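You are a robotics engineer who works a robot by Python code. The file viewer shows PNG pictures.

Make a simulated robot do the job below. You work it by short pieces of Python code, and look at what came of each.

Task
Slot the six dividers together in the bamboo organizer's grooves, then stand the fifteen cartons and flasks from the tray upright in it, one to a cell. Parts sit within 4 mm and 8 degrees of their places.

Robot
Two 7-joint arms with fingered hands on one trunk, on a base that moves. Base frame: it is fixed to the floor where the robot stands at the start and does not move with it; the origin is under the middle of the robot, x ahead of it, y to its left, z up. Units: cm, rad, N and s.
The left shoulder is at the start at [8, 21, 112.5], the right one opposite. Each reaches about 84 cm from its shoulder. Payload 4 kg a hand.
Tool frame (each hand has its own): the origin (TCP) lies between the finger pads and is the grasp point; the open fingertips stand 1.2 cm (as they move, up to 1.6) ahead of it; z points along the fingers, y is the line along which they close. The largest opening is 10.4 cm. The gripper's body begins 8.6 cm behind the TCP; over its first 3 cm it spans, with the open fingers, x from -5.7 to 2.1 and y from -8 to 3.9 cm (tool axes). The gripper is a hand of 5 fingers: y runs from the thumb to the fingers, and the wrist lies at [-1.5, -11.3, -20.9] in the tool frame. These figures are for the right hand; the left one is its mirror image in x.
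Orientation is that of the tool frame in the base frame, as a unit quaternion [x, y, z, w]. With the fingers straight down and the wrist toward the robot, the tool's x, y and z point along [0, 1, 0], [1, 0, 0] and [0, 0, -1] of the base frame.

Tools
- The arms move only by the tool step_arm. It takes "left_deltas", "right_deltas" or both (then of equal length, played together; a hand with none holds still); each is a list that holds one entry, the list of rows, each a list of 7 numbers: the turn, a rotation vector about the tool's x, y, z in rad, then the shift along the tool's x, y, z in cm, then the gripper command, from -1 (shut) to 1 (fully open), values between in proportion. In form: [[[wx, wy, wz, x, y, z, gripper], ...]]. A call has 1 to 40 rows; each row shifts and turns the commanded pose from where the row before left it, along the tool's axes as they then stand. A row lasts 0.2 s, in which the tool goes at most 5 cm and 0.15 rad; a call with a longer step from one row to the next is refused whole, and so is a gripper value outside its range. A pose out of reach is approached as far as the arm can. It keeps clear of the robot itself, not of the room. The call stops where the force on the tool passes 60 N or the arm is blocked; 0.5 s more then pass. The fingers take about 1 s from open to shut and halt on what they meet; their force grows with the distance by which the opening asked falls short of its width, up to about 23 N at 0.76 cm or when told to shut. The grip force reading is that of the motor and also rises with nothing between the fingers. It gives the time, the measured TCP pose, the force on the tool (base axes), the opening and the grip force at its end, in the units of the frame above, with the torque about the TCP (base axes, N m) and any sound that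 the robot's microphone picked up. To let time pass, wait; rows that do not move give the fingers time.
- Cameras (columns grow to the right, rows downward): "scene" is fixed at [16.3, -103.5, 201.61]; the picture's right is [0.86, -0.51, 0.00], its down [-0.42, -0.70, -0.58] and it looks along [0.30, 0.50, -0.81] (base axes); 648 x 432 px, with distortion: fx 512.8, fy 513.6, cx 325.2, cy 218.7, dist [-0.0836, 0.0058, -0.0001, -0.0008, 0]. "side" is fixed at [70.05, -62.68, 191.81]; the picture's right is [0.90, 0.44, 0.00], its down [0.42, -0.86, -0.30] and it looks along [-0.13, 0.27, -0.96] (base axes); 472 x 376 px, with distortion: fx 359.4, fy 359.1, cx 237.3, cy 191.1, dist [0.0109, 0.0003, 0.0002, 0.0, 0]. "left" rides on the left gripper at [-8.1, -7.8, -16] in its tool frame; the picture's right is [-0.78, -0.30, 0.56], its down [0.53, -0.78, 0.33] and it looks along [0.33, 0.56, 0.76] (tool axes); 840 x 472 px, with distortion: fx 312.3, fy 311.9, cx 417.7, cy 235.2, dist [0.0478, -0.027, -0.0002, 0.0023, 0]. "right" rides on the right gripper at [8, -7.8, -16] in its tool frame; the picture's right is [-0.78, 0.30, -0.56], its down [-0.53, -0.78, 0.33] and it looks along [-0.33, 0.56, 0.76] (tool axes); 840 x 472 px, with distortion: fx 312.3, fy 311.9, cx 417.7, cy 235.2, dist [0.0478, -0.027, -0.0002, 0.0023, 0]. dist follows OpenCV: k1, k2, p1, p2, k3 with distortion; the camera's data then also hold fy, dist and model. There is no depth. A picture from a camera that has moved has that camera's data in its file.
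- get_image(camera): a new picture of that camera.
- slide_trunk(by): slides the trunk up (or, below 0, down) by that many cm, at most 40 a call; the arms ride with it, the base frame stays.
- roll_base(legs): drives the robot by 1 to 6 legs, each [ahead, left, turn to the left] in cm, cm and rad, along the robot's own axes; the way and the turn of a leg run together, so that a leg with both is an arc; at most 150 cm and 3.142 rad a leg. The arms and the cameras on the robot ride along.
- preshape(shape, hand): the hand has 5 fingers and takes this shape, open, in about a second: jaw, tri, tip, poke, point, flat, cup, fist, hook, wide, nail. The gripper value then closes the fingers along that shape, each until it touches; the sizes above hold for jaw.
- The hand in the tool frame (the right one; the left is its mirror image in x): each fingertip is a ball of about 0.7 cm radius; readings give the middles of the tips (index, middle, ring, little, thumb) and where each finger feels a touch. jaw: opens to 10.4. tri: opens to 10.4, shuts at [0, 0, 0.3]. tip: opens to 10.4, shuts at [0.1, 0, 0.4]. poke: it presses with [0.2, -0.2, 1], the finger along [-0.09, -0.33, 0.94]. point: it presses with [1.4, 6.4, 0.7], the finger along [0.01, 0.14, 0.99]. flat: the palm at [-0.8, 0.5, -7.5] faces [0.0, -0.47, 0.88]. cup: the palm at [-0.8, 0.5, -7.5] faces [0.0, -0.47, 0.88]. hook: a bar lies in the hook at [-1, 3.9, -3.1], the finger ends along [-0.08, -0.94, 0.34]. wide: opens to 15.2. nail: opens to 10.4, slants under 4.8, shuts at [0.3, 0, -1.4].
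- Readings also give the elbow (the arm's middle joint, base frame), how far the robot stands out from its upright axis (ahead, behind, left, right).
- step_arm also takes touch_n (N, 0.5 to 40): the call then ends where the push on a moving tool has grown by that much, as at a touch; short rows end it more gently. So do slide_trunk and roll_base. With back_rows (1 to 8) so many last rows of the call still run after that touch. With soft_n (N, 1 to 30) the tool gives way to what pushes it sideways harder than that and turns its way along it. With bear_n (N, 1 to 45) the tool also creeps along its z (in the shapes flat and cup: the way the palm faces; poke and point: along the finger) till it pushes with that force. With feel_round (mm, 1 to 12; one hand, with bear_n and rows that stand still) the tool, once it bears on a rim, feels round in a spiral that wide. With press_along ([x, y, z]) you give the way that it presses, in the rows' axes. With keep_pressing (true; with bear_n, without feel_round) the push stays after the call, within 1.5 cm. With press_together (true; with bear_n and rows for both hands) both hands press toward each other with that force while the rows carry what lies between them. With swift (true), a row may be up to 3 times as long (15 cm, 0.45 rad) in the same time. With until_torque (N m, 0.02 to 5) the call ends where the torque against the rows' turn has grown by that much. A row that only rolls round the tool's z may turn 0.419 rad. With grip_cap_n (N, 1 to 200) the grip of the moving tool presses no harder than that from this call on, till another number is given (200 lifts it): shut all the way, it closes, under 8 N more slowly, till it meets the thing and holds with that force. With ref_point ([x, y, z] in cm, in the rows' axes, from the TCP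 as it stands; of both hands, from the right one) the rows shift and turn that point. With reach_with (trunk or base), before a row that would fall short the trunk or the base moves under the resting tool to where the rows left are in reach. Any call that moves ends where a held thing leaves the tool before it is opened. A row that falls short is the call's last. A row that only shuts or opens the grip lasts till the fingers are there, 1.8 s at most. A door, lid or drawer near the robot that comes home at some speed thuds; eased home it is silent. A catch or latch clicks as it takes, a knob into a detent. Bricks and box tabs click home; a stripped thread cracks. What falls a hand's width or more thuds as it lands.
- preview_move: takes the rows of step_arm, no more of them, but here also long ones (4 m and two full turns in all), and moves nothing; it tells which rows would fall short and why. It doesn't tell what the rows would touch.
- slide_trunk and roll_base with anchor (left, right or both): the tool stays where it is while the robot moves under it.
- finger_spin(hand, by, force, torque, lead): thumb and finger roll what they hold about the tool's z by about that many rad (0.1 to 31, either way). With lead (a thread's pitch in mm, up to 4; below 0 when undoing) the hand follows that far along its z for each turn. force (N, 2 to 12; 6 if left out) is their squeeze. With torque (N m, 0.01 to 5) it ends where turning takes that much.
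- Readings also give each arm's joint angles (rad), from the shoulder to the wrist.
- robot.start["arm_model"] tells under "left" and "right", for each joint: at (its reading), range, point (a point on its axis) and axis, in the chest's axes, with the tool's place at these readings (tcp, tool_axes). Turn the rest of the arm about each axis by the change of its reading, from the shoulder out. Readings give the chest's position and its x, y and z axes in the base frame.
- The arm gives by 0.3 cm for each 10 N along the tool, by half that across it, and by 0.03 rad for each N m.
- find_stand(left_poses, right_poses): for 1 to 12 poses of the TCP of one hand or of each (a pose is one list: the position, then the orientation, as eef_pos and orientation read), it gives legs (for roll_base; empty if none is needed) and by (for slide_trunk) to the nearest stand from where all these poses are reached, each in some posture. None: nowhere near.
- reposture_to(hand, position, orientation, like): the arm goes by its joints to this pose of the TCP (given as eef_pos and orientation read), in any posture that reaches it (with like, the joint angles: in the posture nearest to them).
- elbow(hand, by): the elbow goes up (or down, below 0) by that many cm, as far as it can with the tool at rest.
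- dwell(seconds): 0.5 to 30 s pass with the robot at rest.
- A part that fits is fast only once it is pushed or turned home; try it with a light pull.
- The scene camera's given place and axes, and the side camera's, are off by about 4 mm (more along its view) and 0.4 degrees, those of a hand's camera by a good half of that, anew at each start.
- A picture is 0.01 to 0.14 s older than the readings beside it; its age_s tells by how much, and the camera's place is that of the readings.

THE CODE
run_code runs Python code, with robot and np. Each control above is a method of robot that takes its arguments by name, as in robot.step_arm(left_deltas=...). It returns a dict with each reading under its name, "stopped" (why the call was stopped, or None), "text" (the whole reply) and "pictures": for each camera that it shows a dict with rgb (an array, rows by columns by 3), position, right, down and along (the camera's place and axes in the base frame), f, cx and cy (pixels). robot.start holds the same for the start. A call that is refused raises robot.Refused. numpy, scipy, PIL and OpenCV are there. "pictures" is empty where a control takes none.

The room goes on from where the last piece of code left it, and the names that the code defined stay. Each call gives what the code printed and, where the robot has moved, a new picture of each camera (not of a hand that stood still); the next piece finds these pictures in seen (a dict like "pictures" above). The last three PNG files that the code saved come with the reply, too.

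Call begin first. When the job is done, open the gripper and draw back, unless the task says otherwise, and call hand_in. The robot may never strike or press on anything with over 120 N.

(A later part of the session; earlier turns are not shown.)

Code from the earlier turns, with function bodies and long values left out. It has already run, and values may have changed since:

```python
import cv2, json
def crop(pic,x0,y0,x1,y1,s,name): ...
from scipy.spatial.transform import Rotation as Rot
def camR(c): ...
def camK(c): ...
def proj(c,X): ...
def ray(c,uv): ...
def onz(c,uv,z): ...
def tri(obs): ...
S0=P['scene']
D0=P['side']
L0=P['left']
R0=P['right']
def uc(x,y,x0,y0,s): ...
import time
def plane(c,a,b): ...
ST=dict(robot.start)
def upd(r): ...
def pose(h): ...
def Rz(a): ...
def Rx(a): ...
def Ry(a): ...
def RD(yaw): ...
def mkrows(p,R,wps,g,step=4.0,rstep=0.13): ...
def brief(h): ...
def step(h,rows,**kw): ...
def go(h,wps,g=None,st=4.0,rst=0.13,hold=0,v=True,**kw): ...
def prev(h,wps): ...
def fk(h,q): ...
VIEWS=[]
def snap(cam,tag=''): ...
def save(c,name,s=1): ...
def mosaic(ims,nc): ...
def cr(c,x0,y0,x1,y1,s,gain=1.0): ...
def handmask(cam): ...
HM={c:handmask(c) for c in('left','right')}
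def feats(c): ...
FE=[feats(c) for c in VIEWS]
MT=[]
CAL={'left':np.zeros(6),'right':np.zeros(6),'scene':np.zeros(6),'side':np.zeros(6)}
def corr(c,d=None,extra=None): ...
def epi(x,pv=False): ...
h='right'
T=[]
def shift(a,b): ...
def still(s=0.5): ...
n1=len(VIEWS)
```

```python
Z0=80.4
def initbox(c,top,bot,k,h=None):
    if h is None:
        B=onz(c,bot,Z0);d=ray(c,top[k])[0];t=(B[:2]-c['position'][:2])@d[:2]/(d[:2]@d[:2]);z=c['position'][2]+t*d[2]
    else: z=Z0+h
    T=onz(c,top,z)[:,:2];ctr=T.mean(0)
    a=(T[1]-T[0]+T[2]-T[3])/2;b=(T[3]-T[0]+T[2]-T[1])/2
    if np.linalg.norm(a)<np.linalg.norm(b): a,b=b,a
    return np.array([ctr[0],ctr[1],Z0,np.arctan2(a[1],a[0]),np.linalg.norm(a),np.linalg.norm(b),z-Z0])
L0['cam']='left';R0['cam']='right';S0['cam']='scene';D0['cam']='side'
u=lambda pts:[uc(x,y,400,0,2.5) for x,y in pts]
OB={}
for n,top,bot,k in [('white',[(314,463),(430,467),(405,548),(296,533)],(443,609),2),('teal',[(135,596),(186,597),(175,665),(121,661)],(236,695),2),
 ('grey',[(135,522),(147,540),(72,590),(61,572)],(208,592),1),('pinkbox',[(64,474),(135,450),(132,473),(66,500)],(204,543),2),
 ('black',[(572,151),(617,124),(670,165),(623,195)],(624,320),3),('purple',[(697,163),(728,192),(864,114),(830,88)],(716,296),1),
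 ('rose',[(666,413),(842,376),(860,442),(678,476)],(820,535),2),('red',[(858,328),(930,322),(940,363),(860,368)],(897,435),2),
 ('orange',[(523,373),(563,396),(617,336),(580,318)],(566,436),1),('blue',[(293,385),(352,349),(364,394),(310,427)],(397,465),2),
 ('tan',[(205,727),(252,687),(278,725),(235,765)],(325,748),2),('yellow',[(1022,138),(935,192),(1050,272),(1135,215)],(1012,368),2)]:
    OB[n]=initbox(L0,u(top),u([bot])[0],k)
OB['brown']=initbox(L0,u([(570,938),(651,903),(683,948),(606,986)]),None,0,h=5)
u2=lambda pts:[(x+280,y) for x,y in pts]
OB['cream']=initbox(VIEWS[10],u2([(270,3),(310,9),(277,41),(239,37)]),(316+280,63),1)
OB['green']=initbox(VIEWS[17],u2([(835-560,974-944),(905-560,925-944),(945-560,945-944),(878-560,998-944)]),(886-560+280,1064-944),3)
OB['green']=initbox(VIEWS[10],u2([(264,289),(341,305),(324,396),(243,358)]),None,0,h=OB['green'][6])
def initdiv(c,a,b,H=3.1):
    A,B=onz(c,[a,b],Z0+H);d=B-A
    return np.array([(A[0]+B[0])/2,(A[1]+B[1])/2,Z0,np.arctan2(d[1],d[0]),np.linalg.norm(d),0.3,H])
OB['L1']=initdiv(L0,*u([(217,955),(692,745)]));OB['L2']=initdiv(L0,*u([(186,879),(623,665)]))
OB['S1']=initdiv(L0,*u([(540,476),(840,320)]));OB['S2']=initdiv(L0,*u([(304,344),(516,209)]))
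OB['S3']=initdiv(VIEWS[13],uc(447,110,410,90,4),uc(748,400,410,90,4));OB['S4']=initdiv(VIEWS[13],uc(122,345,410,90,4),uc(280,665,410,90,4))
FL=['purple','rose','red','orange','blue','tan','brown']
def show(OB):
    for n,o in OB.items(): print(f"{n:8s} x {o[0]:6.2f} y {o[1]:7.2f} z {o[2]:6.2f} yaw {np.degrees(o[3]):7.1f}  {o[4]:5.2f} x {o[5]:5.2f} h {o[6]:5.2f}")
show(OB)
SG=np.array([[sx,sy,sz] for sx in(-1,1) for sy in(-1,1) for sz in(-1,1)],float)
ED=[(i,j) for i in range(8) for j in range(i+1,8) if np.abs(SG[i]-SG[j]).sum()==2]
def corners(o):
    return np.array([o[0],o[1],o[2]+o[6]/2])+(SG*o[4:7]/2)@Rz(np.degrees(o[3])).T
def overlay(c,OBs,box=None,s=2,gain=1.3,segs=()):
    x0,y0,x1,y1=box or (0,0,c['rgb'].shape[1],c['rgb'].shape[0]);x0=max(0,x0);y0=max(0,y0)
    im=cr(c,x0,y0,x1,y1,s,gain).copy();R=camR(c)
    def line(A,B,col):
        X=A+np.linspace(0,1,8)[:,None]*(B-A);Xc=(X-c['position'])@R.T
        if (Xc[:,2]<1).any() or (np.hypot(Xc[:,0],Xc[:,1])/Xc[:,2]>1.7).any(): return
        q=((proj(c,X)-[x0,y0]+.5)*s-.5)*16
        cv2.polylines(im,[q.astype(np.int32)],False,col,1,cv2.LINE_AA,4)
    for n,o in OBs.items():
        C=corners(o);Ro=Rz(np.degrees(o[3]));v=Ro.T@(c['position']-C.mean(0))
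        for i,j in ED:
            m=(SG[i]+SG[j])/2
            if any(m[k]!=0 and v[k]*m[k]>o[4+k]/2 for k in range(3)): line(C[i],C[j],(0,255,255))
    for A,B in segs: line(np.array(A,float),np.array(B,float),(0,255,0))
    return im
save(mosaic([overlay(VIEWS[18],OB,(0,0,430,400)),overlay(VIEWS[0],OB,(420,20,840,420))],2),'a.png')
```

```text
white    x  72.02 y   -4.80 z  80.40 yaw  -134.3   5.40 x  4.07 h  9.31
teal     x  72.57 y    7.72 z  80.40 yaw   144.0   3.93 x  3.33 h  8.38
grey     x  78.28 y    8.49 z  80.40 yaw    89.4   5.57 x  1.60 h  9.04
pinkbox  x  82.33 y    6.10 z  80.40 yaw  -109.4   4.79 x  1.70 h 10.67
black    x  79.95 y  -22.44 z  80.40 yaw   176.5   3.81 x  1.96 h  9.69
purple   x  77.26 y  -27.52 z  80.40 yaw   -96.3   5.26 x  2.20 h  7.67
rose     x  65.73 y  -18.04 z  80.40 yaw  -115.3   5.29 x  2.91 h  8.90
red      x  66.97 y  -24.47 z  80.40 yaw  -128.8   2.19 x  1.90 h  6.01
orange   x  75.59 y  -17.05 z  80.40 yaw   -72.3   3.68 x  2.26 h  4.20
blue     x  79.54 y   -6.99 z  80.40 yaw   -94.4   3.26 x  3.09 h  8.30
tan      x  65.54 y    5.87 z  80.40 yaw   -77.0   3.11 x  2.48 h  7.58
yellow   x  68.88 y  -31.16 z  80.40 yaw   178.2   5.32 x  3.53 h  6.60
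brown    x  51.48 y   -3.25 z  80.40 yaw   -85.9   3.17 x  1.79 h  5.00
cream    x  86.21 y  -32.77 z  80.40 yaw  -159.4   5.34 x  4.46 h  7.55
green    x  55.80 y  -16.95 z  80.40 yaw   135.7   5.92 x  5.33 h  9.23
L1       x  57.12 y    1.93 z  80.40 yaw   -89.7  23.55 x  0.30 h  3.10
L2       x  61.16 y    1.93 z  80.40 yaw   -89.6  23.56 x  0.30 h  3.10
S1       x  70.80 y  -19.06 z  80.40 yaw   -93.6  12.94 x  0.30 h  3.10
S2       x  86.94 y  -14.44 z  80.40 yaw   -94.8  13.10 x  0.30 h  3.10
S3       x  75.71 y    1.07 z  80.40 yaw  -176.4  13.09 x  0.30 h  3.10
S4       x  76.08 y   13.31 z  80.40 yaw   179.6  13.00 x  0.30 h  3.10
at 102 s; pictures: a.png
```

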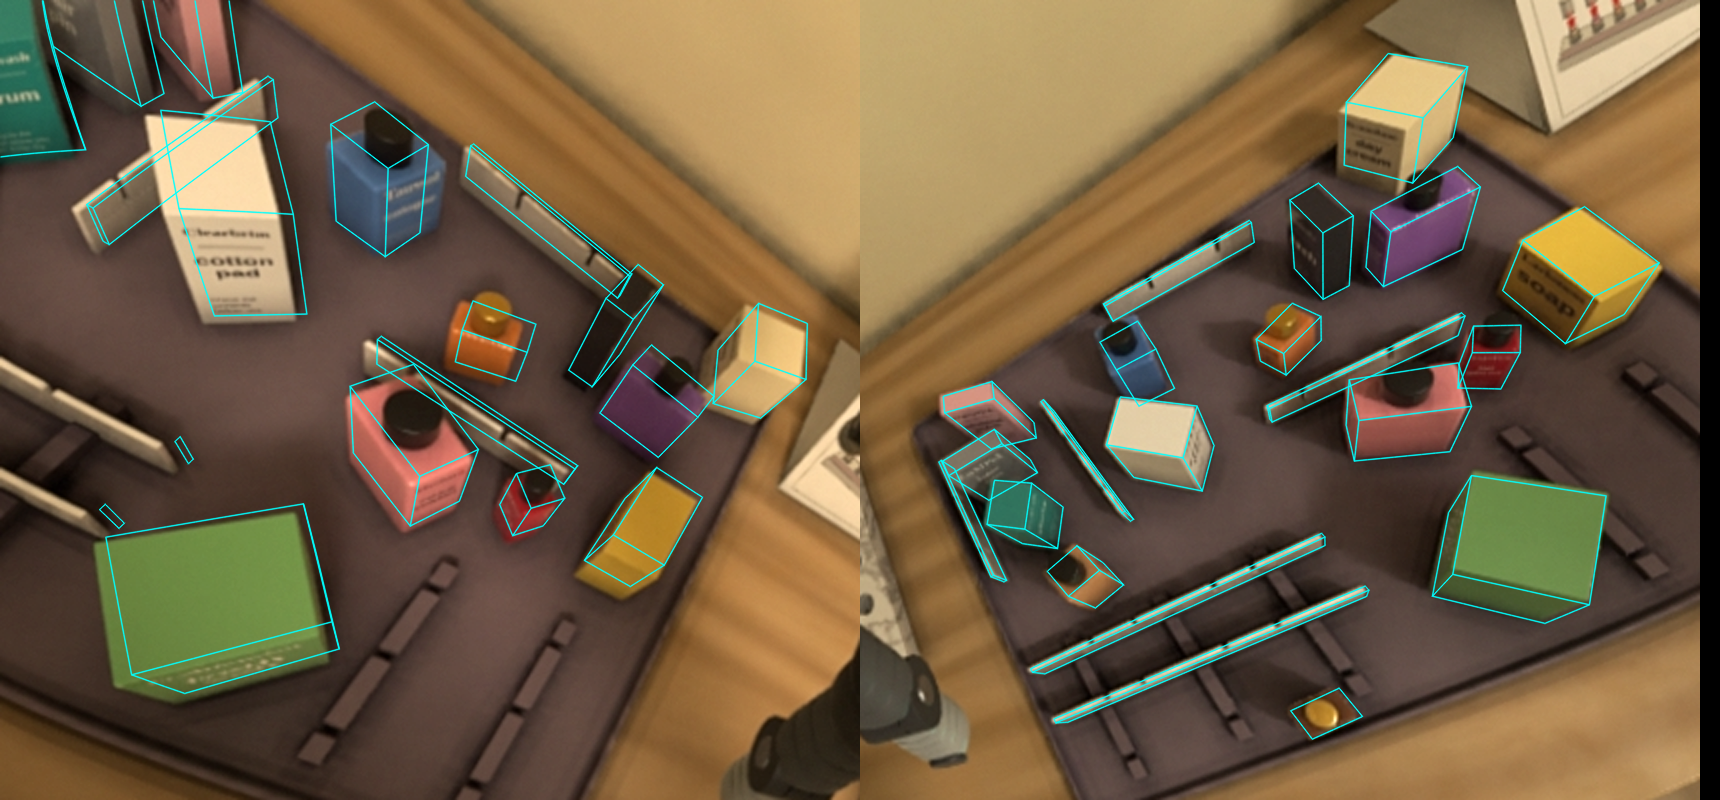

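```python
def match(a,b,fa,fb,i,j):
    Sm=fa[1]@fb[1].T;r_=np.arange(len(Sm))
    o0=np.argmax(Sm,1);s1=Sm[r_,o0];mut=np.argmax(Sm,0)[o0]==r_
    Sm[r_,o0]=-1;s2=Sm.max(1)
    ok=(np.sqrt(np.maximum(2-2*s1,0))<0.8*np.sqrt(np.maximum(2-2*s2,0)))&mut&(fa[2]<14)
    ii=r_[ok];jj=o0[ok]
    if len(ii)==0: return []
    ra=ray(a,fa[0][ii]);rb=ray(b,fb[0][jj]);bl=b['position']-a['position']
    n=np.cross(ra,bl);n/=np.linalg.norm(n,axis=1,keepdims=True);e=np.abs((n*rb).sum(1))
    cs=(ra*rb).sum(1);t=(ra@bl-cs*(rb@bl))/(1-cs**2+1e-9);X=a['position']+ra*t[:,None]
    ok=(e<0.02)&(X[:,2]>78)&(X[:,2]<108)&(X[:,0]>40)&(X[:,0]<100)&(t>10)
    return [(i,j,fa[0][ii[k]],fb[0][jj[k]]) for k in np.where(ok)[0]]
nold=len(FE)
FE+=[feats(c) for c in VIEWS[nold:]]
for j in range(nold,len(VIEWS)):
    for i in range(j):
        if np.linalg.norm(VIEWS[i]['position']-VIEWS[j]['position'])>4: MT+=match(VIEWS[i],VIEWS[j],FE[i],FE[j],i,j)
I=np.array([m[0] for m in MT]);J=np.array([m[1] for m in MT])
UA=np.array([m[2] for m in MT]);UB=np.array([m[3] for m in MT])
RA=np.zeros((len(MT),3));RB=RA.copy()
for i,c in enumerate(VIEWS):
    if (I==i).any(): RA[I==i]=ray(c,UA[I==i])@camR(c).T
    if (J==i).any(): RB[J==i]=ray(c,UB[J==i])@camR(c).T
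NV=len(VIEWS);VR=np.array([camR(c) for c in VIEWS]);VP=np.array([c['position'] for c in VIEWS]);isL=np.array([c['cam']=='left' for c in VIEWS])
def poses(d):
    return VP+np.einsum('ni,nij->nj',d[:,3:],VR),np.einsum('nji,njk->nik',Rot.from_rotvec(d[:,:3]).as_matrix(),VR)
def ep(da,db):
    pa,Ra=poses(da);pb,Rb=poses(db)
    ra=np.einsum('ni,nij->nj',RA,Ra[I]);rb=np.einsum('ni,nij->nj',RB,Rb[J]);bl=pb[J]-pa[I]
    na=np.cross(ra,bl);nb=np.cross(rb,bl)
    return (na*rb).sum(1)/np.sqrt((na**2).sum(1)+(nb**2).sum(1))*312
import scipy.sparse as sp
def epiBA(sr=.001,st=.05):
    x=np.zeros(12+NV*6);pw=np.r_[np.tile([1/.004]*3+[1/.25]*3,2),np.tile([1/sr]*3+[1/st]*3,NV)]
    for it in range(15):
        d=np.where(isL[:,None],x[:6],x[6:12])+x[12:].reshape(NV,6)
        e=ep(d,d);rows=[];cols=[];vals=[];ar=np.arange(len(e))
        for k in range(6):
            dd=d.copy();dd[:,k]+=1e-5
            for g,V in(((ep(dd,d)-e)/1e-5,I),((ep(d,dd)-e)/1e-5,J)):
                rows+=[ar,ar];cols+=[12+V*6+k,np.where(isL[V],k,6+k)];vals+=[g,g]
        Jm=sp.csr_matrix((np.concatenate(vals),(np.concatenate(rows),np.concatenate(cols))),shape=(len(e),len(x)))
        sc=max(.25,2*.6**it);w=1/(1+(e/sc)**2)/0.5**2
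        H=(Jm.T@sp.diags(w)@Jm).toarray()+np.diag(pw**2)
        x=x-np.linalg.solve(H,Jm.T@(w*e)+pw**2*x)
    return x,e,np.sqrt(np.diag(np.linalg.inv(H)))
x,e,sd=epiBA();U=[57.3]*3+[1]*3
print(len(e),np.median(abs(e)));print(x[:12].reshape(2,6)*U,sd[:12].reshape(2,6)*U)
PV=x[12:].reshape(NV,6);print(PV.std(0)*U)
print(np.c_[np.arange(NV),(np.einsum('ni,nij->nj',PV[:,3:],VR)),np.einsum('ni,nij->nj',PV[:,:3],VR)*57.3].round(2))
CAL['left']=x[:6];CAL['right']=x[6:12]
```

```text
17293 0.13934084346202105
[[-0.091  0.221  0.072 -0.061  0.373 -0.415]
 [-0.02  -0.076 -0.004  0.092  0.023 -0.247]] [[0.031 0.03  0.027 0.033 0.032 0.037]
 [0.027 0.027 0.024 0.031 0.028 0.036]]
[0.033 0.033 0.03  0.039 0.037 0.038]
[[ 0.   -0.04  0.   -0.01 -0.06  0.08 -0.04]
 [ 1.    0.02 -0.02  0.03  0.01 -0.04 -0.03]
 [ 2.   -0.01 -0.01 -0.02 -0.02  0.01 -0.02]
 [ 3.   -0.06 -0.05  0.03 -0.04  0.   -0.07]
 [ 4.    0.   -0.02  0.02 -0.04 -0.02 -0.01]
 [ 5.   -0.04  0.04  0.03  0.03 -0.    0.03]
 [ 6.   -0.06 -0.04 -0.04 -0.02  0.03 -0.01]
 [ 7.    0.03  0.04 -0.03  0.03  0.02  0.02]
 [ 8.    0.09  0.01  0.02  0.01 -0.04 -0.01]
 [ 9.   -0.01  0.07  0.03  0.04 -0.01  0.07]
 [10.    0.04 -0.01 -0.04  0.   -0.02  0.  ]
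 [11.    0.01  0.02  0.05 -0.03  0.01  0.02]
 [12.    0.05 -0.03  0.02 -0.01 -0.03 -0.01]
 [13.   -0.07 -0.1  -0.01 -0.05  0.05 -0.04]
 [14.   -0.02 -0.04  0.   -0.02 -0.02 -0.03]
 [15.   -0.01  0.06  0.04  0.05 -0.02  0.04]
 [16.   -0.02 -0.01  0.04 -0.04 -0.01 -0.01]
 [17.   -0.01  0.   -0.06  0.    0.02  0.07]
 [18.    0.01 -0.01 -0.06  0.03  0.01 -0.09]
 [19.   -0.01 -0.06 -0.04  0.    0.04  0.04]
 [20.   -0.08 -0.03 -0.01 -0.06  0.03 -0.03]
 [21.    0.02  0.01  0.02 -0.   -0.02  0.05]
 [22.   -0.01  0.04 -0.02  0.04  0.01  0.02]
 [23.    0.11 -0.01 -0.05  0.03 -0.01  0.01]
 [24.    0.05 -0.02  0.02  0.02 -0.02  0.02]
 [25.   -0.03  0.04  0.01 -0.01 -0.    0.09]
 [26.   -0.03  0.01  0.05  0.04  0.03 -0.  ]
 [27.   -0.03 -0.01 -0.    0.01  0.01 -0.03]
 [28.   -0.06 -0.05 -0.01 -0.01  0.   -0.03]
 [29.   -0.01  0.04  0.03  0.04  0.02 -0.05]
 [30.    0.02  0.04  0.01  0.02 -0.02 -0.03]
 [31.   -0.05  0.03 -0.01 -0.03  0.05  0.02]
 [32.   -0.01  0.01  0.02  0.01  0.04  0.  ]
 [33.    0.03 -0.04  0.03 -0.01 -0.05  0.01]
 [34.   -0.01 -0.07 -0.02 -0.03  0.02 -0.03]
 [35.    0.01 -0.03 -0.04 -0.03  0.    0.02]
 [36.    0.04 -0.01  0.02 -0.   -0.04 -0.03]
 [37.   -0.01  0.03 -0.06  0.05  0.03  0.01]
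 [38.    0.02 -0.   -0.07  0.01  0.04  0.02]
 [39.    0.04  0.02  0.06  0.02 -0.03  0.02]
 [40.    0.03  0.04 -0.06 -0.    0.   -0.05]
 [41.    0.04  0.09  0.05  0.04 -0.07  0.  ]
 [42.    0.04 -0.03  0.02 -0.01 -0.03 -0.01]
 [43.   -0.02  0.06  0.03  0.05  0.01  0.03]]
at 102 s; pictures: none, as the robot has not moved
```

```python
from scipy.ndimage import map_coordinates
CV=[corr(c,extra=PV[i]) for i,c in enumerate(VIEWS)]
def prep(c):
    if 'lin' not in c:
        c['lin']=cv2.GaussianBlur(np.sqrt(c['rgb'].astype(np.float32)/255)*0.5+(c['rgb'].astype(np.float32)/255)*0.5,(0,0),0.5)*255
    return c['lin']
def bmat(o):
    # 7 numbers: upright box; 9 numbers: with extra tilts about own x,y
    R=Rz(np.degrees(o[3]))
    if len(o)>7: R=R@Rot.from_rotvec([o[7],o[8],0]).as_matrix()
    return R
def bctr(o): return np.array([o[0],o[1],o[2]+o[6]/2])
def corners(o): return bctr(o)+(SG*o[4:7]/2)@bmat(o).T
def occl(cp,X,o,m=0.0):
    R=bmat(o);a=(cp-bctr(o))@R;d=(X-cp)@R;hs=o[4:7]/2+m
    with np.errstate(divide='ignore',invalid='ignore'):
        t1=(-hs-a)/d;t2=(hs-a)/d
    tn=np.minimum(t1,t2).max(1);tf=np.maximum(t1,t2).min(1)
    return (tn<tf)&(tn<1)&(tf>0)
def pts(o,S,cp,rad):
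    R=bmat(o);X=bctr(o)+(S[:,:3]*(o[4:7]/2-rad))@R.T
    if rad>0: X=X+rad*S[:,3:6]
    return X
def samples(c,o,rad,occ,rng,thr=4,inner=True,mask=True,skip=None,margin=2):
    cp=c['position'];R=bmat(o);v=(cp-bctr(o))@R;out=[]
    Rc=camR(c);xc=Rc@(bctr(o)-cp)
    if xc[2]<3 or np.hypot(xc[0],xc[1])/xc[2]>2.2: return None
    for i,j in ED:
        m=(SG[i]+SG[j])/2;ax=int(np.argmax(np.abs(SG[i]-SG[j])))
        vis=[v[k]*m[k]>o[4+k]/2 for k in range(3) if k!=ax]
        if not any(vis): continue
        if all(vis) and (rad>0.05 or not inner): continue
        if o[4+ax]<0.6: continue
        if skip is not None and skip(m,ax): continue
        n=max(3,int(o[4+ax]/0.3));S=np.tile(m,(n,1));e=max(0.15,rad*1.5)/o[4+ax]*2;S[:,ax]=np.linspace(-1+e,1-e,n)
        X=bctr(o)+(S*(o[4:7]/2-rad))@R.T
        N=np.cross(X-cp,R[:,ax]);N/=np.linalg.norm(N,axis=1,keepdims=True);N*=np.sign(N@(R@m))[:,None]
        out.append(np.c_[S,N,np.tile(R[:,ax],(n,1))])
    if not out: return None
    S=np.vstack(out);X=pts(o,S,cp,rad);xc=(X-cp)@Rc.T
    ok=(xc[:,2]>3)&(np.hypot(xc[:,0],xc[:,1])/np.maximum(xc[:,2],1e-3)<1.65)
    for q in occ: ok&=~occl(cp,X,q,0.12)
    S=S[ok];X=X[ok]
    if not len(S): return None
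    uv=proj(c,X);t=proj(c,X+0.01*S[:,6:9])-uv;t/=np.linalg.norm(t,axis=1,keepdims=True);n=np.c_[-t[:,1],t[:,0]]
    n*=np.sign(((proj(c,X+0.01*S[:,3:6])-uv)*n).sum(1))[:,None]
    Hh,Ww=c['rgb'].shape[:2]
    ok=(uv[:,0]>rng+3)&(uv[:,0]<Ww-rng-4)&(uv[:,1]>rng+3)&(uv[:,1]<Hh-rng-4)
    S,uv,t,n=S[ok],uv[ok],t[ok],n[ok]
    if mask is not False and (c['cam'] in HM):
        M=HM[c['cam']] if mask is True else mask
        ok=M[uv[:,1].astype(int),uv[:,0].astype(int)]>0;S,uv,t,n=S[ok],uv[ok],t[ok],n[ok]
    if not len(S): return None
    off,g=edgesearch(c,uv,t,n,rng)
    ok=g>thr
    return S[ok],(uv+off[:,None]*n)[ok],n[ok],g[ok]
def edgesearch(c,uv,t,n,rng,sig=None):
    im=prep(c);ds=np.arange(-rng-1,rng+1.01,0.25);pr=0
    for a in(-1,0,1):
        Q=(uv[:,None]+ds[None,:,None]*n[:,None]+a*t[:,None]).astype(np.float32)
        pr=pr+cv2.remap(im,Q[...,0],Q[...,1],cv2.INTER_CUBIC,borderMode=cv2.BORDER_REPLICATE)/3
    G=np.linalg.norm(pr[:,4:]-pr[:,:-4],axis=2);dd=ds[2:-2]
    pk=(G[:,1:-1]>=G[:,:-2])&(G[:,1:-1]>G[:,2:])
    sc=np.sqrt(G[:,1:-1])*pk*np.exp(-dd[1:-1]**2/(2*(sig or rng*0.7)**2))
    k=np.argmax(sc,1)+1;r_=np.arange(len(k));a,b,cc=G[r_,k-1],G[r_,k],G[r_,k+1]
    off=dd[k]+0.25*np.clip(0.5*(a-cc)/np.minimum(a-2*b+cc,-1e-6),-1,1)
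    return off,b*(sc.max(1)>0)
def fitbox(o,views,rad=0,occ=(),rngs=(6,5,4,3,2,1.5,1.5),prior=None,pri0=None,ret=False,**kw):
    o=o.copy();o0=o.copy() if pri0 is None else pri0
    pw=1/np.array(prior if prior is not None else [1,1,.3,.3,1,1,1])
    for rng in rngs:
        D=[(c,samples(c,o,rad,occ,rng,**kw)) for c in views];D=[(c,s) for c,s in D if s is not None and len(s[0])]
        if not D: return (o,0,None) if ret else o
        def res(o): return np.concatenate([((proj(c,pts(o,s[0],c['position'],rad))-s[1])*s[2]).sum(1) for c,s in D])
        g=np.concatenate([s[3] for c,s in D]);e=res(o)
        Jm=np.stack([(res(o+np.eye(len(o))[k]*1e-4)-e)/1e-4 for k in range(len(o))],1);dx=np.zeros(len(o))
        for it in range(6):
            r_=e+Jm@dx;w=np.minimum(g/15,1)/(1+(r_/max(.3,rng/4))**2)/1.0**2
            H=Jm.T@(w[:,None]*Jm)+np.diag(pw**2)
            dx=dx-np.linalg.solve(H,Jm.T@(w*r_)+pw**2*(o+dx-o0))
        o=o+dx
    if ret: return o,(len(e),round(float(np.median(np.abs(r_))),2)),np.sqrt(np.diag(np.linalg.inv(H)))
    return o
CAPH={n:2.0 for n in FL}
def capbox(n,o): return np.array([o[0],o[1],o[2]+o[6],o[3],2.2,2.2,CAPH[n]])
def occs(n,OB): return [o for k,o in OB.items() if k!=n]+[capbox(k,OB[k]) for k in FL if k in OB]
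TV=[c for c in CV if c['tag'] in('tray','tilt','start','l2')]
OB['blue']=np.array([80.6,-6.8,80.4,np.radians(0),4.6,3.3,6.5])
t=time.time()
for n in OB:
    if n[0] in'LS': continue
    OB[n],q,sd=fitbox(OB[n],TV,0.2 if n in FL else 0,occs(n,OB),rngs=(9,7,5,4,3,2,1.5),ret=True);print(n,q,end='; ')
print(time.time()-t);show(OB)
save(mosaic([overlay(CV[18],OB,(0,0,430,400)),overlay(CV[0],OB,(420,20,840,420))],2),'a.png')
```

```text
white (4830, 0.2); teal (2758, 0.21); grey (2386, 0.18); pinkbox (2823, 0.15); black (3675, 0.26); purple (2080, 0.21); rose (2510, 0.19); red (684, 0.51); orange (1605, 0.15); blue (2297, 0.21); tan (1301, 0.34); yellow (1873, 0.23); brown (527, 0.41); cream (2726, 0.17); green (3382, 0.25); 44.89726233482361
white    x  71.17 y   -4.68 z  80.50 yaw  -134.0   5.36 x  4.06 h  9.50
teal     x  71.76 y    7.84 z  81.33 yaw   143.3   4.05 x  3.55 h  7.63
grey     x  78.29 y    8.88 z  79.41 yaw    88.7   6.46 x  0.00 h 10.40
pinkbox  x  81.71 y    6.34 z  80.49 yaw  -111.9   4.92 x  1.98 h 10.48
black    x  79.12 y  -22.27 z  80.49 yaw   177.5   3.99 x  1.90 h  9.89
purple   x  76.28 y  -27.23 z  80.51 yaw   -95.7   5.35 x  2.29 h  8.17
rose     x  65.14 y  -18.09 z  80.51 yaw  -117.7   5.35 x  3.14 h  8.72
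red      x  66.52 y  -24.59 z  79.89 yaw  -159.6   1.86 x  1.83 h  5.75
orange   x  74.55 y  -16.65 z  80.51 yaw   -71.6   3.51 x  2.36 h  5.15
blue     x  80.05 y   -6.99 z  80.54 yaw   -12.7   4.90 x  3.55 h  6.52
tan      x  65.33 y    5.78 z  80.46 yaw   -74.9   2.64 x  2.57 h  9.54
yellow   x  68.32 y  -30.96 z  80.52 yaw   180.2   4.87 x  3.56 h  6.90
brown    x  50.83 y   -3.06 z  80.47 yaw   -87.8   3.21 x  1.80 h  5.18
cream    x  84.89 y  -32.16 z  80.51 yaw  -163.4   4.96 x  5.36 h  7.90
green    x  55.11 y  -16.97 z  80.47 yaw   133.9   5.83 x  5.34 h  9.95
L1       x  57.12 y    1.93 z  80.40 yaw   -89.7  23.55 x  0.30 h  3.10
L2       x  61.16 y    1.93 z  80.40 yaw   -89.6  23.56 x  0.30 h  3.10
S1       x  70.80 y  -19.06 z  80.40 yaw   -93.6  12.94 x  0.30 h  3.10
S2       x  86.94 y  -14.44 z  80.40 yaw   -94.8  13.10 x  0.30 h  3.10
S3       x  75.71 y    1.07 z  80.40 yaw  -176.4  13.09 x  0.30 h  3.10
S4       x  76.08 y   13.31 z  80.40 yaw   179.6  13.00 x  0.30 h  3.10
at 102 s; pictures: a.png
```

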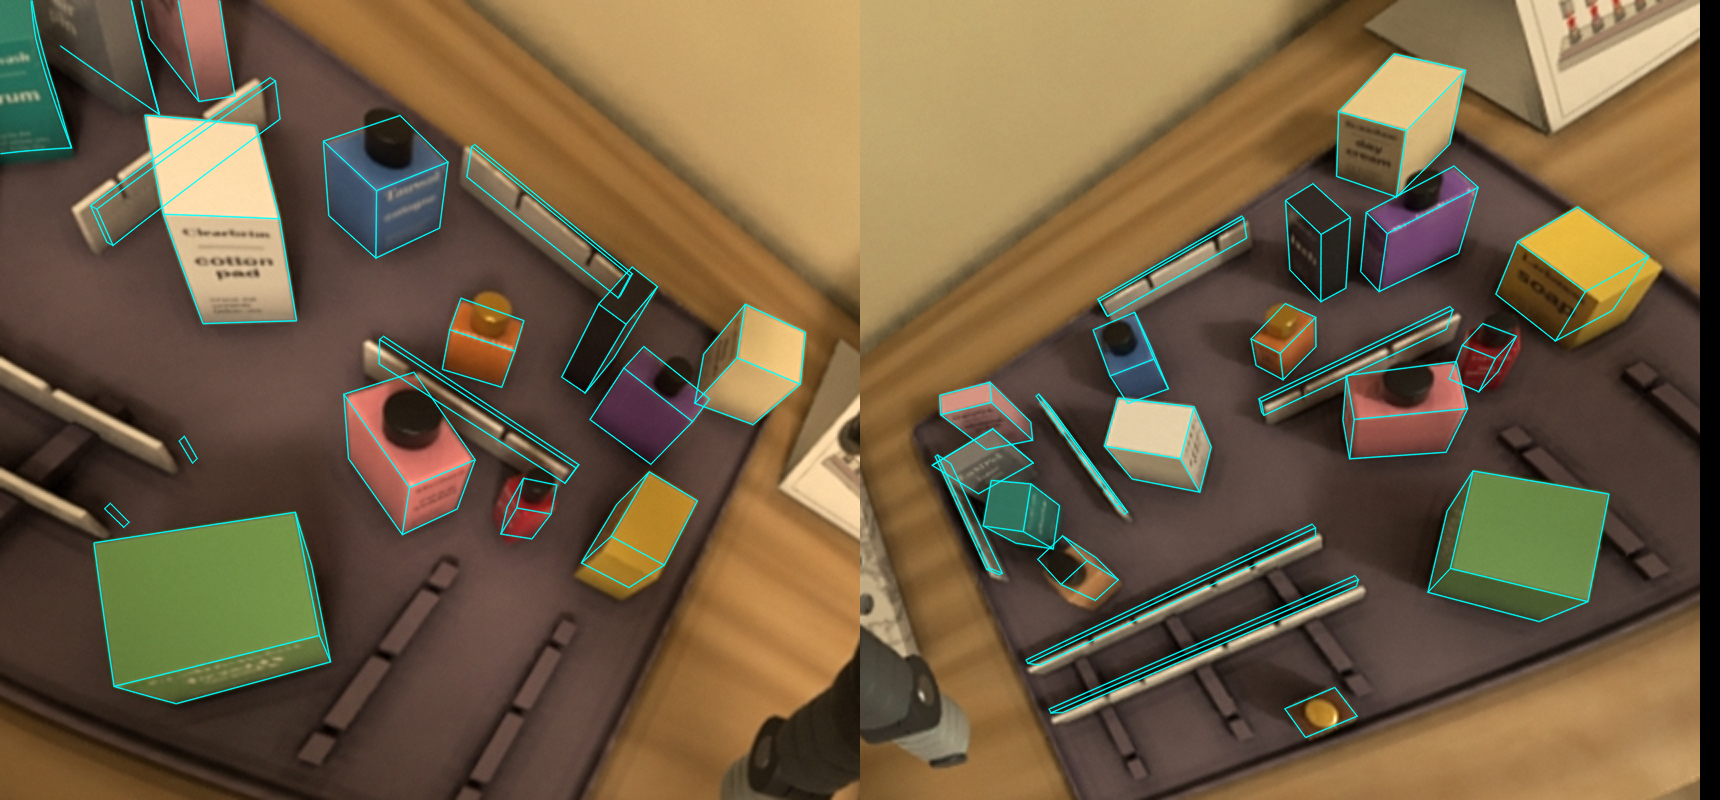

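```python
Z0=80.5
rd=np.radians
OB['teal']=np.array([71.76,7.84,80.5,rd(143.3),4.05,3.55,8.46])
OB['grey']=np.array([77.5,8.7,80.5,rd(89),5.7,1.7,9.3])
OB['yellow']=np.array([67.95,-30.96,80.5,rd(180.2),5.6,3.56,6.9])
L0c=corr(L0)
OB['red']=initbox(L0c,u([(858,328),(930,322),(940,363),(860,368)]),u([(897,435)])[0],2)+[0,0,0,0,.2,.2,0]
OB['tan']=initbox(L0c,u([(205,727),(252,687),(278,725),(235,765)]),u([(325,748)])[0],2)+[0,0,0,0,.2,.2,0]
OB['L1']=initdiv(L0c,*u([(217,955),(692,745)]));OB['L2']=initdiv(L0c,*u([(186,879),(623,665)]))
OB['S1']=initdiv(L0c,*u([(540,476),(840,320)]));OB['S2']=initdiv(L0c,*u([(304,344),(516,209)]))
OB['S3']=initdiv(CV[13],uc(447,110,410,90,4),uc(748,400,410,90,4));OB['S4']=initdiv(CV[13],uc(122,345,410,90,4),uc(280,665,410,90,4))
for n in ['teal','grey','yellow','red','tan','brown']:
    OB[n][2]=Z0
    OB[n],q,sd=fitbox(OB[n],TV,0.2 if n in FL else 0,occs(n,OB),rngs=(5,4,4,3,3,2,1.5),prior=[1,1,.003,.3,.3,.3,1],ret=True);print(n,q,end='; ')
for n in ['L1','L2','S1','S2','S3','S4']:
    OB[n],q,sd=fitbox(OB[n],TV,0,occs(n,OB),rngs=(4,3,3,2,2,1.5,1.5),prior=[1,1,.003,.3,.3,.0003,1],inner=False,ret=True);print(n,q,end='; ')
print();show(OB)
def best(n,o,views,k=2,occ=None):
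    sc=[]
    for c in views:
        xc=camR(c)@(bctr(o)-c['position'])
        if xc[2]<5 or np.hypot(*xc[:2])/xc[2]>1.4: sc.append(0);continue
        q=proj(c,corners(o));Hh,Ww=c['rgb'].shape[:2]
        if q.min()<0 or q[:,0].max()>Ww-1 or q[:,1].max()>Hh-1 or (HM[c['cam']][q[:,1].astype(int),q[:,0].astype(int)]==0).any(): sc.append(0);continue
        sc.append(cv2.contourArea(cv2.convexHull(q.astype(np.float32))))
    return [views[i] for i in np.argsort(sc)[::-1][:k]]
def tile(c,OBs,o,W=260,gain=1.5,m=12,segs=()):
    q=proj(c,corners(o));ce=(q.min(0)+q.max(0))/2;hs=int((q.max(0)-q.min(0)).max()/2+m)
    x0,y0=int(max(0,ce[0]-hs)),int(max(0,ce[1]-hs))
    return overlay(c,OBs,(x0,y0,x0+2*hs,y0+2*hs),W/(2*hs),gain,segs)[:W,:W]
save(mosaic([tile(c,{n:OB[n]},OB[n]) for n in ['teal','grey','yellow','red','tan','brown'] for c in best(n,OB[n],TV,4)],6),'a.png')
```

```text
teal (3009, 0.2); grey (2849, 0.21); yellow (2627, 0.21); red (925, 0.24); tan (1676, 0.17); brown (565, 0.31); L1 (2918, 0.31); L2 (3613, 0.24); S1 (2244, 0.21); S2 (2755, 0.14); S3 (2496, 0.21); S4 (1146, 0.24); 
white    x  71.17 y   -4.68 z  80.50 yaw  -134.0   5.36 x  4.06 h  9.50
teal     x  71.77 y    7.84 z  80.50 yaw   143.3   4.05 x  3.54 h  8.45
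grey     x  77.32 y    8.60 z  80.50 yaw    88.3   5.83 x  1.98 h  9.28
pinkbox  x  81.71 y    6.34 z  80.49 yaw  -111.9   4.92 x  1.98 h 10.48
black    x  79.12 y  -22.27 z  80.49 yaw   177.5   3.99 x  1.90 h  9.89
purple   x  76.28 y  -27.23 z  80.51 yaw   -95.7   5.35 x  2.29 h  8.17
rose     x  65.14 y  -18.09 z  80.51 yaw  -117.7   5.35 x  3.14 h  8.72
red      x  66.11 y  -24.29 z  80.50 yaw  -127.1   2.35 x  1.92 h  5.93
orange   x  74.55 y  -16.65 z  80.51 yaw   -71.6   3.51 x  2.36 h  5.15
blue     x  80.05 y   -6.99 z  80.54 yaw   -12.7   4.90 x  3.55 h  6.52
tan      x  64.93 y    6.12 z  80.50 yaw   -74.4   3.52 x  3.15 h  6.96
yellow   x  67.82 y  -30.96 z  80.50 yaw   180.0   5.85 x  3.56 h  6.92
brown    x  50.77 y   -3.06 z  80.50 yaw   -87.6   3.17 x  1.95 h  5.99
cream    x  84.89 y  -32.16 z  80.51 yaw  -163.4   4.96 x  5.36 h  7.90
green    x  55.11 y  -16.97 z  80.47 yaw   133.9   5.83 x  5.34 h  9.95
L1       x  56.35 y    2.05 z  80.50 yaw   -89.9  23.46 x  0.30 h  3.61
L2       x  60.34 y    2.04 z  80.50 yaw   -89.9  23.45 x  0.30 h  3.62
S1       x  69.83 y  -18.80 z  80.50 yaw   -93.6  12.85 x  0.30 h  3.62
S2       x  85.84 y  -14.35 z  80.50 yaw   -95.5  12.84 x  0.30 h  3.62
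S3       x  74.71 y    1.07 z  80.50 yaw  -176.6  12.86 x  0.30 h  3.62
S4       x  75.09 y   13.08 z  80.50 yaw   180.2  12.88 x  0.30 h  3.59
at 102 s; pictures: a.png
```

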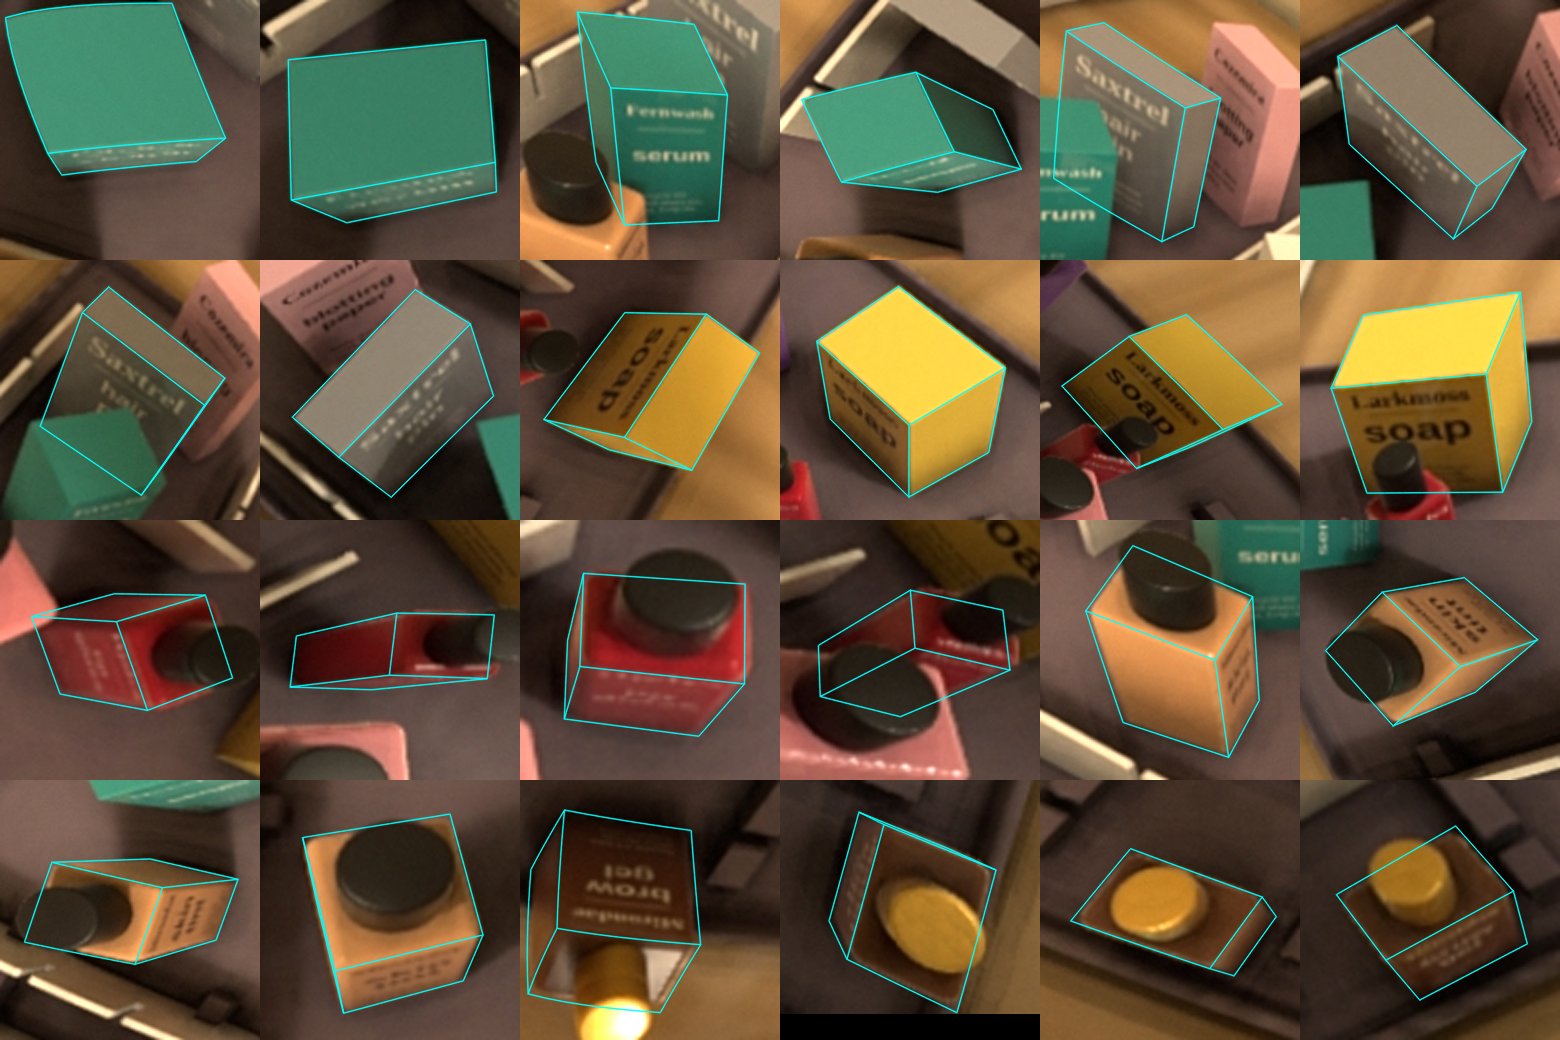

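```python
OB['red'][6]=6.2
OB['red']=fitbox(OB['red'],TV,0.2,occs('red',OB),rngs=(3,3,2,1.5),prior=[1,1,.003,.3,.3,.3,1]);show({'red':OB['red']})
a=lambda x,y:uc(x,y,100,50,4);b=lambda x,y:uc(x,y,0,100,3.5)
print('far-left inner',tri([(CV[4],a(565,93)),(CV[5],b(276,111))]))
print('near-right inner',tri([(CV[4],a(1187,1031)),(CV[5],b(1001,1190))]))
print('far-left floor',tri([(CV[4],a(548,196)),(CV[5],b(309,203))]))
print('far-left outer',tri([(CV[4],a(544,59)),(CV[5],b(263,64))]))
def rect(c,O,ex,ey,w,hh,s=40):
    U,V=np.meshgrid((np.arange(int(w*s))+.5)/s,(np.arange(int(hh*s))+.5)/s)
    X=np.array(O)+U[...,None]*np.array(ex)+V[...,None]*np.array(ey)
    q=proj(c,X.reshape(-1,3)).reshape(*U.shape,2).astype(np.float32)
    xc=(X-c['position'])@camR(c).T;bad=(xc[...,2]<1)|(np.hypot(xc[...,0],xc[...,1])>1.7*xc[...,2]);q[bad]=-10
    return cv2.remap(c['rgb'],q[...,0],q[...,1],cv2.INTER_CUBIC)
save(mosaic([rect(CV[i],(69,-54,84.2),(0,-1,0),(-1,0,0),28,17,30) for i in(4,5,6,7,8,9)],2),'a.png')
```

```text
red      x  66.12 y  -24.29 z  80.50 yaw  -127.5   2.36 x  1.92 h  6.20
far-left inner (array([ 66.858, -57.188,  84.054]), [array([0., 0.]), array([-0., -0.])])
near-right inner (array([ 54.557, -79.896,  84.231]), [array([-0.2, -0.2]), array([0.2, 0.2])])
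far-left floor (array([ 66.784, -57.202,  80.627]), [array([-0.1, -0.2]), array([0.2, 0.2])])
far-left outer (array([ 67.739, -56.168,  83.601]), [array([-0.3, -0.5]), array([0.5, 0.6])])
at 102 s; pictures: a.png
```

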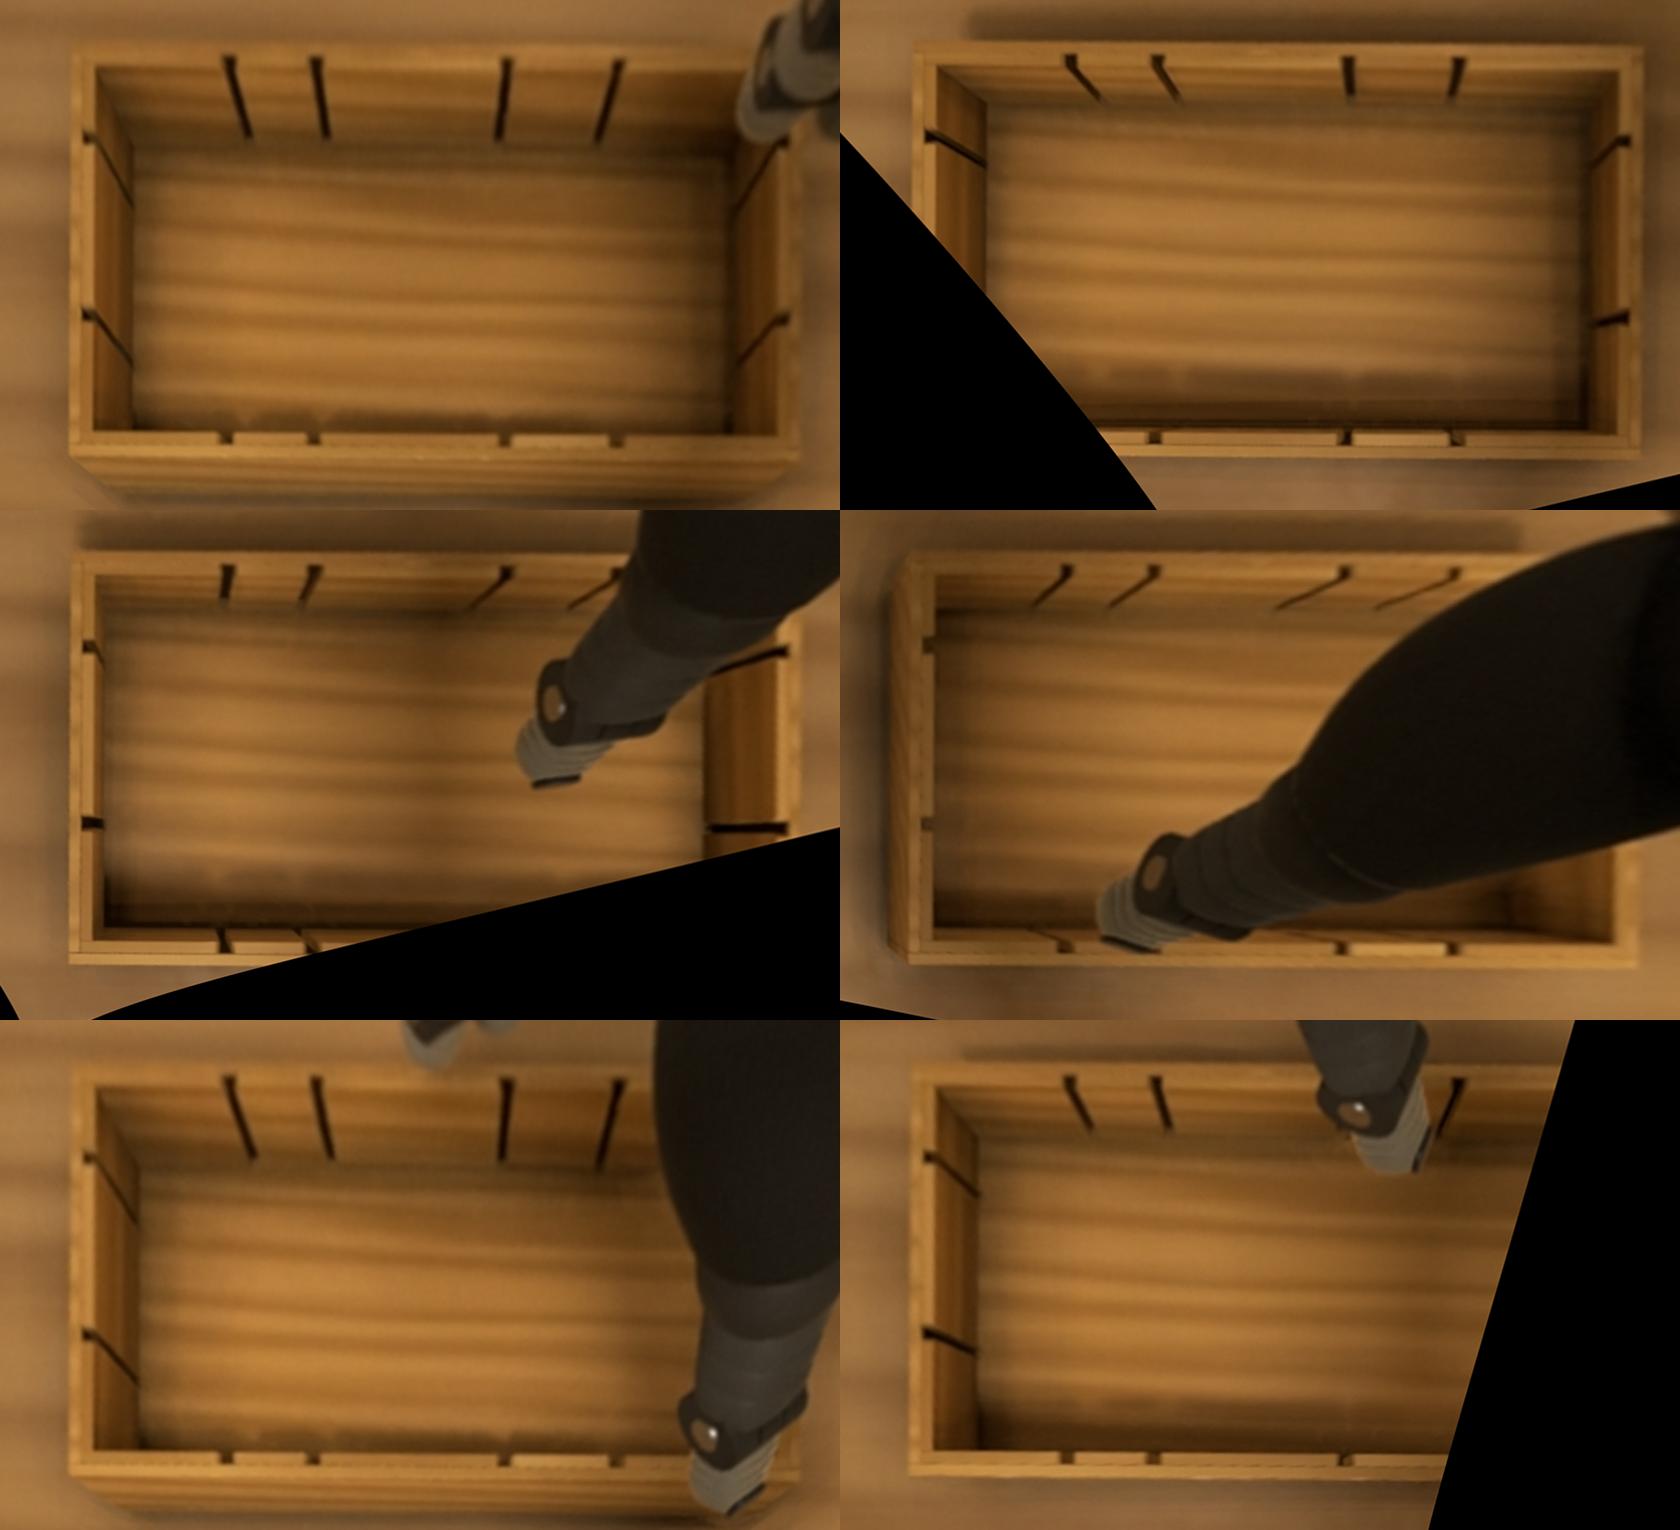

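```python
DV=['L1','L2','S1','S2','S3','S4']
def face(c,o,s=50,m=0.6):
    R=bmat(o);ex=R[:,0];ny=R[:,1];sg=np.sign((c['position']-bctr(o))@ny)
    O=bctr(o)+sg*ny*o[5]/2-ex*(o[4]/2+m)+R[:,2]*(o[6]/2+m)
    return rect(c,O,ex,-R[:,2],o[4]+2*m,o[6]+2*m,s)
ims=[]
for n in DV[2:]:
    for c in best(n,OB[n],TV,4): ims.append(np.clip(face(c,OB[n],30)*1.4,0,255).astype(np.uint8))
save(mosaic(ims,4),'a.png')
ims=[]
for n in DV[:2]:
    for c in best(n,OB[n],TV,4): ims.append(np.clip(face(c,OB[n],30)*1.4,0,255).astype(np.uint8))
save(mosaic(ims,2),'b.png')
```

```text
at 102 s; pictures: a.png, b.png
```

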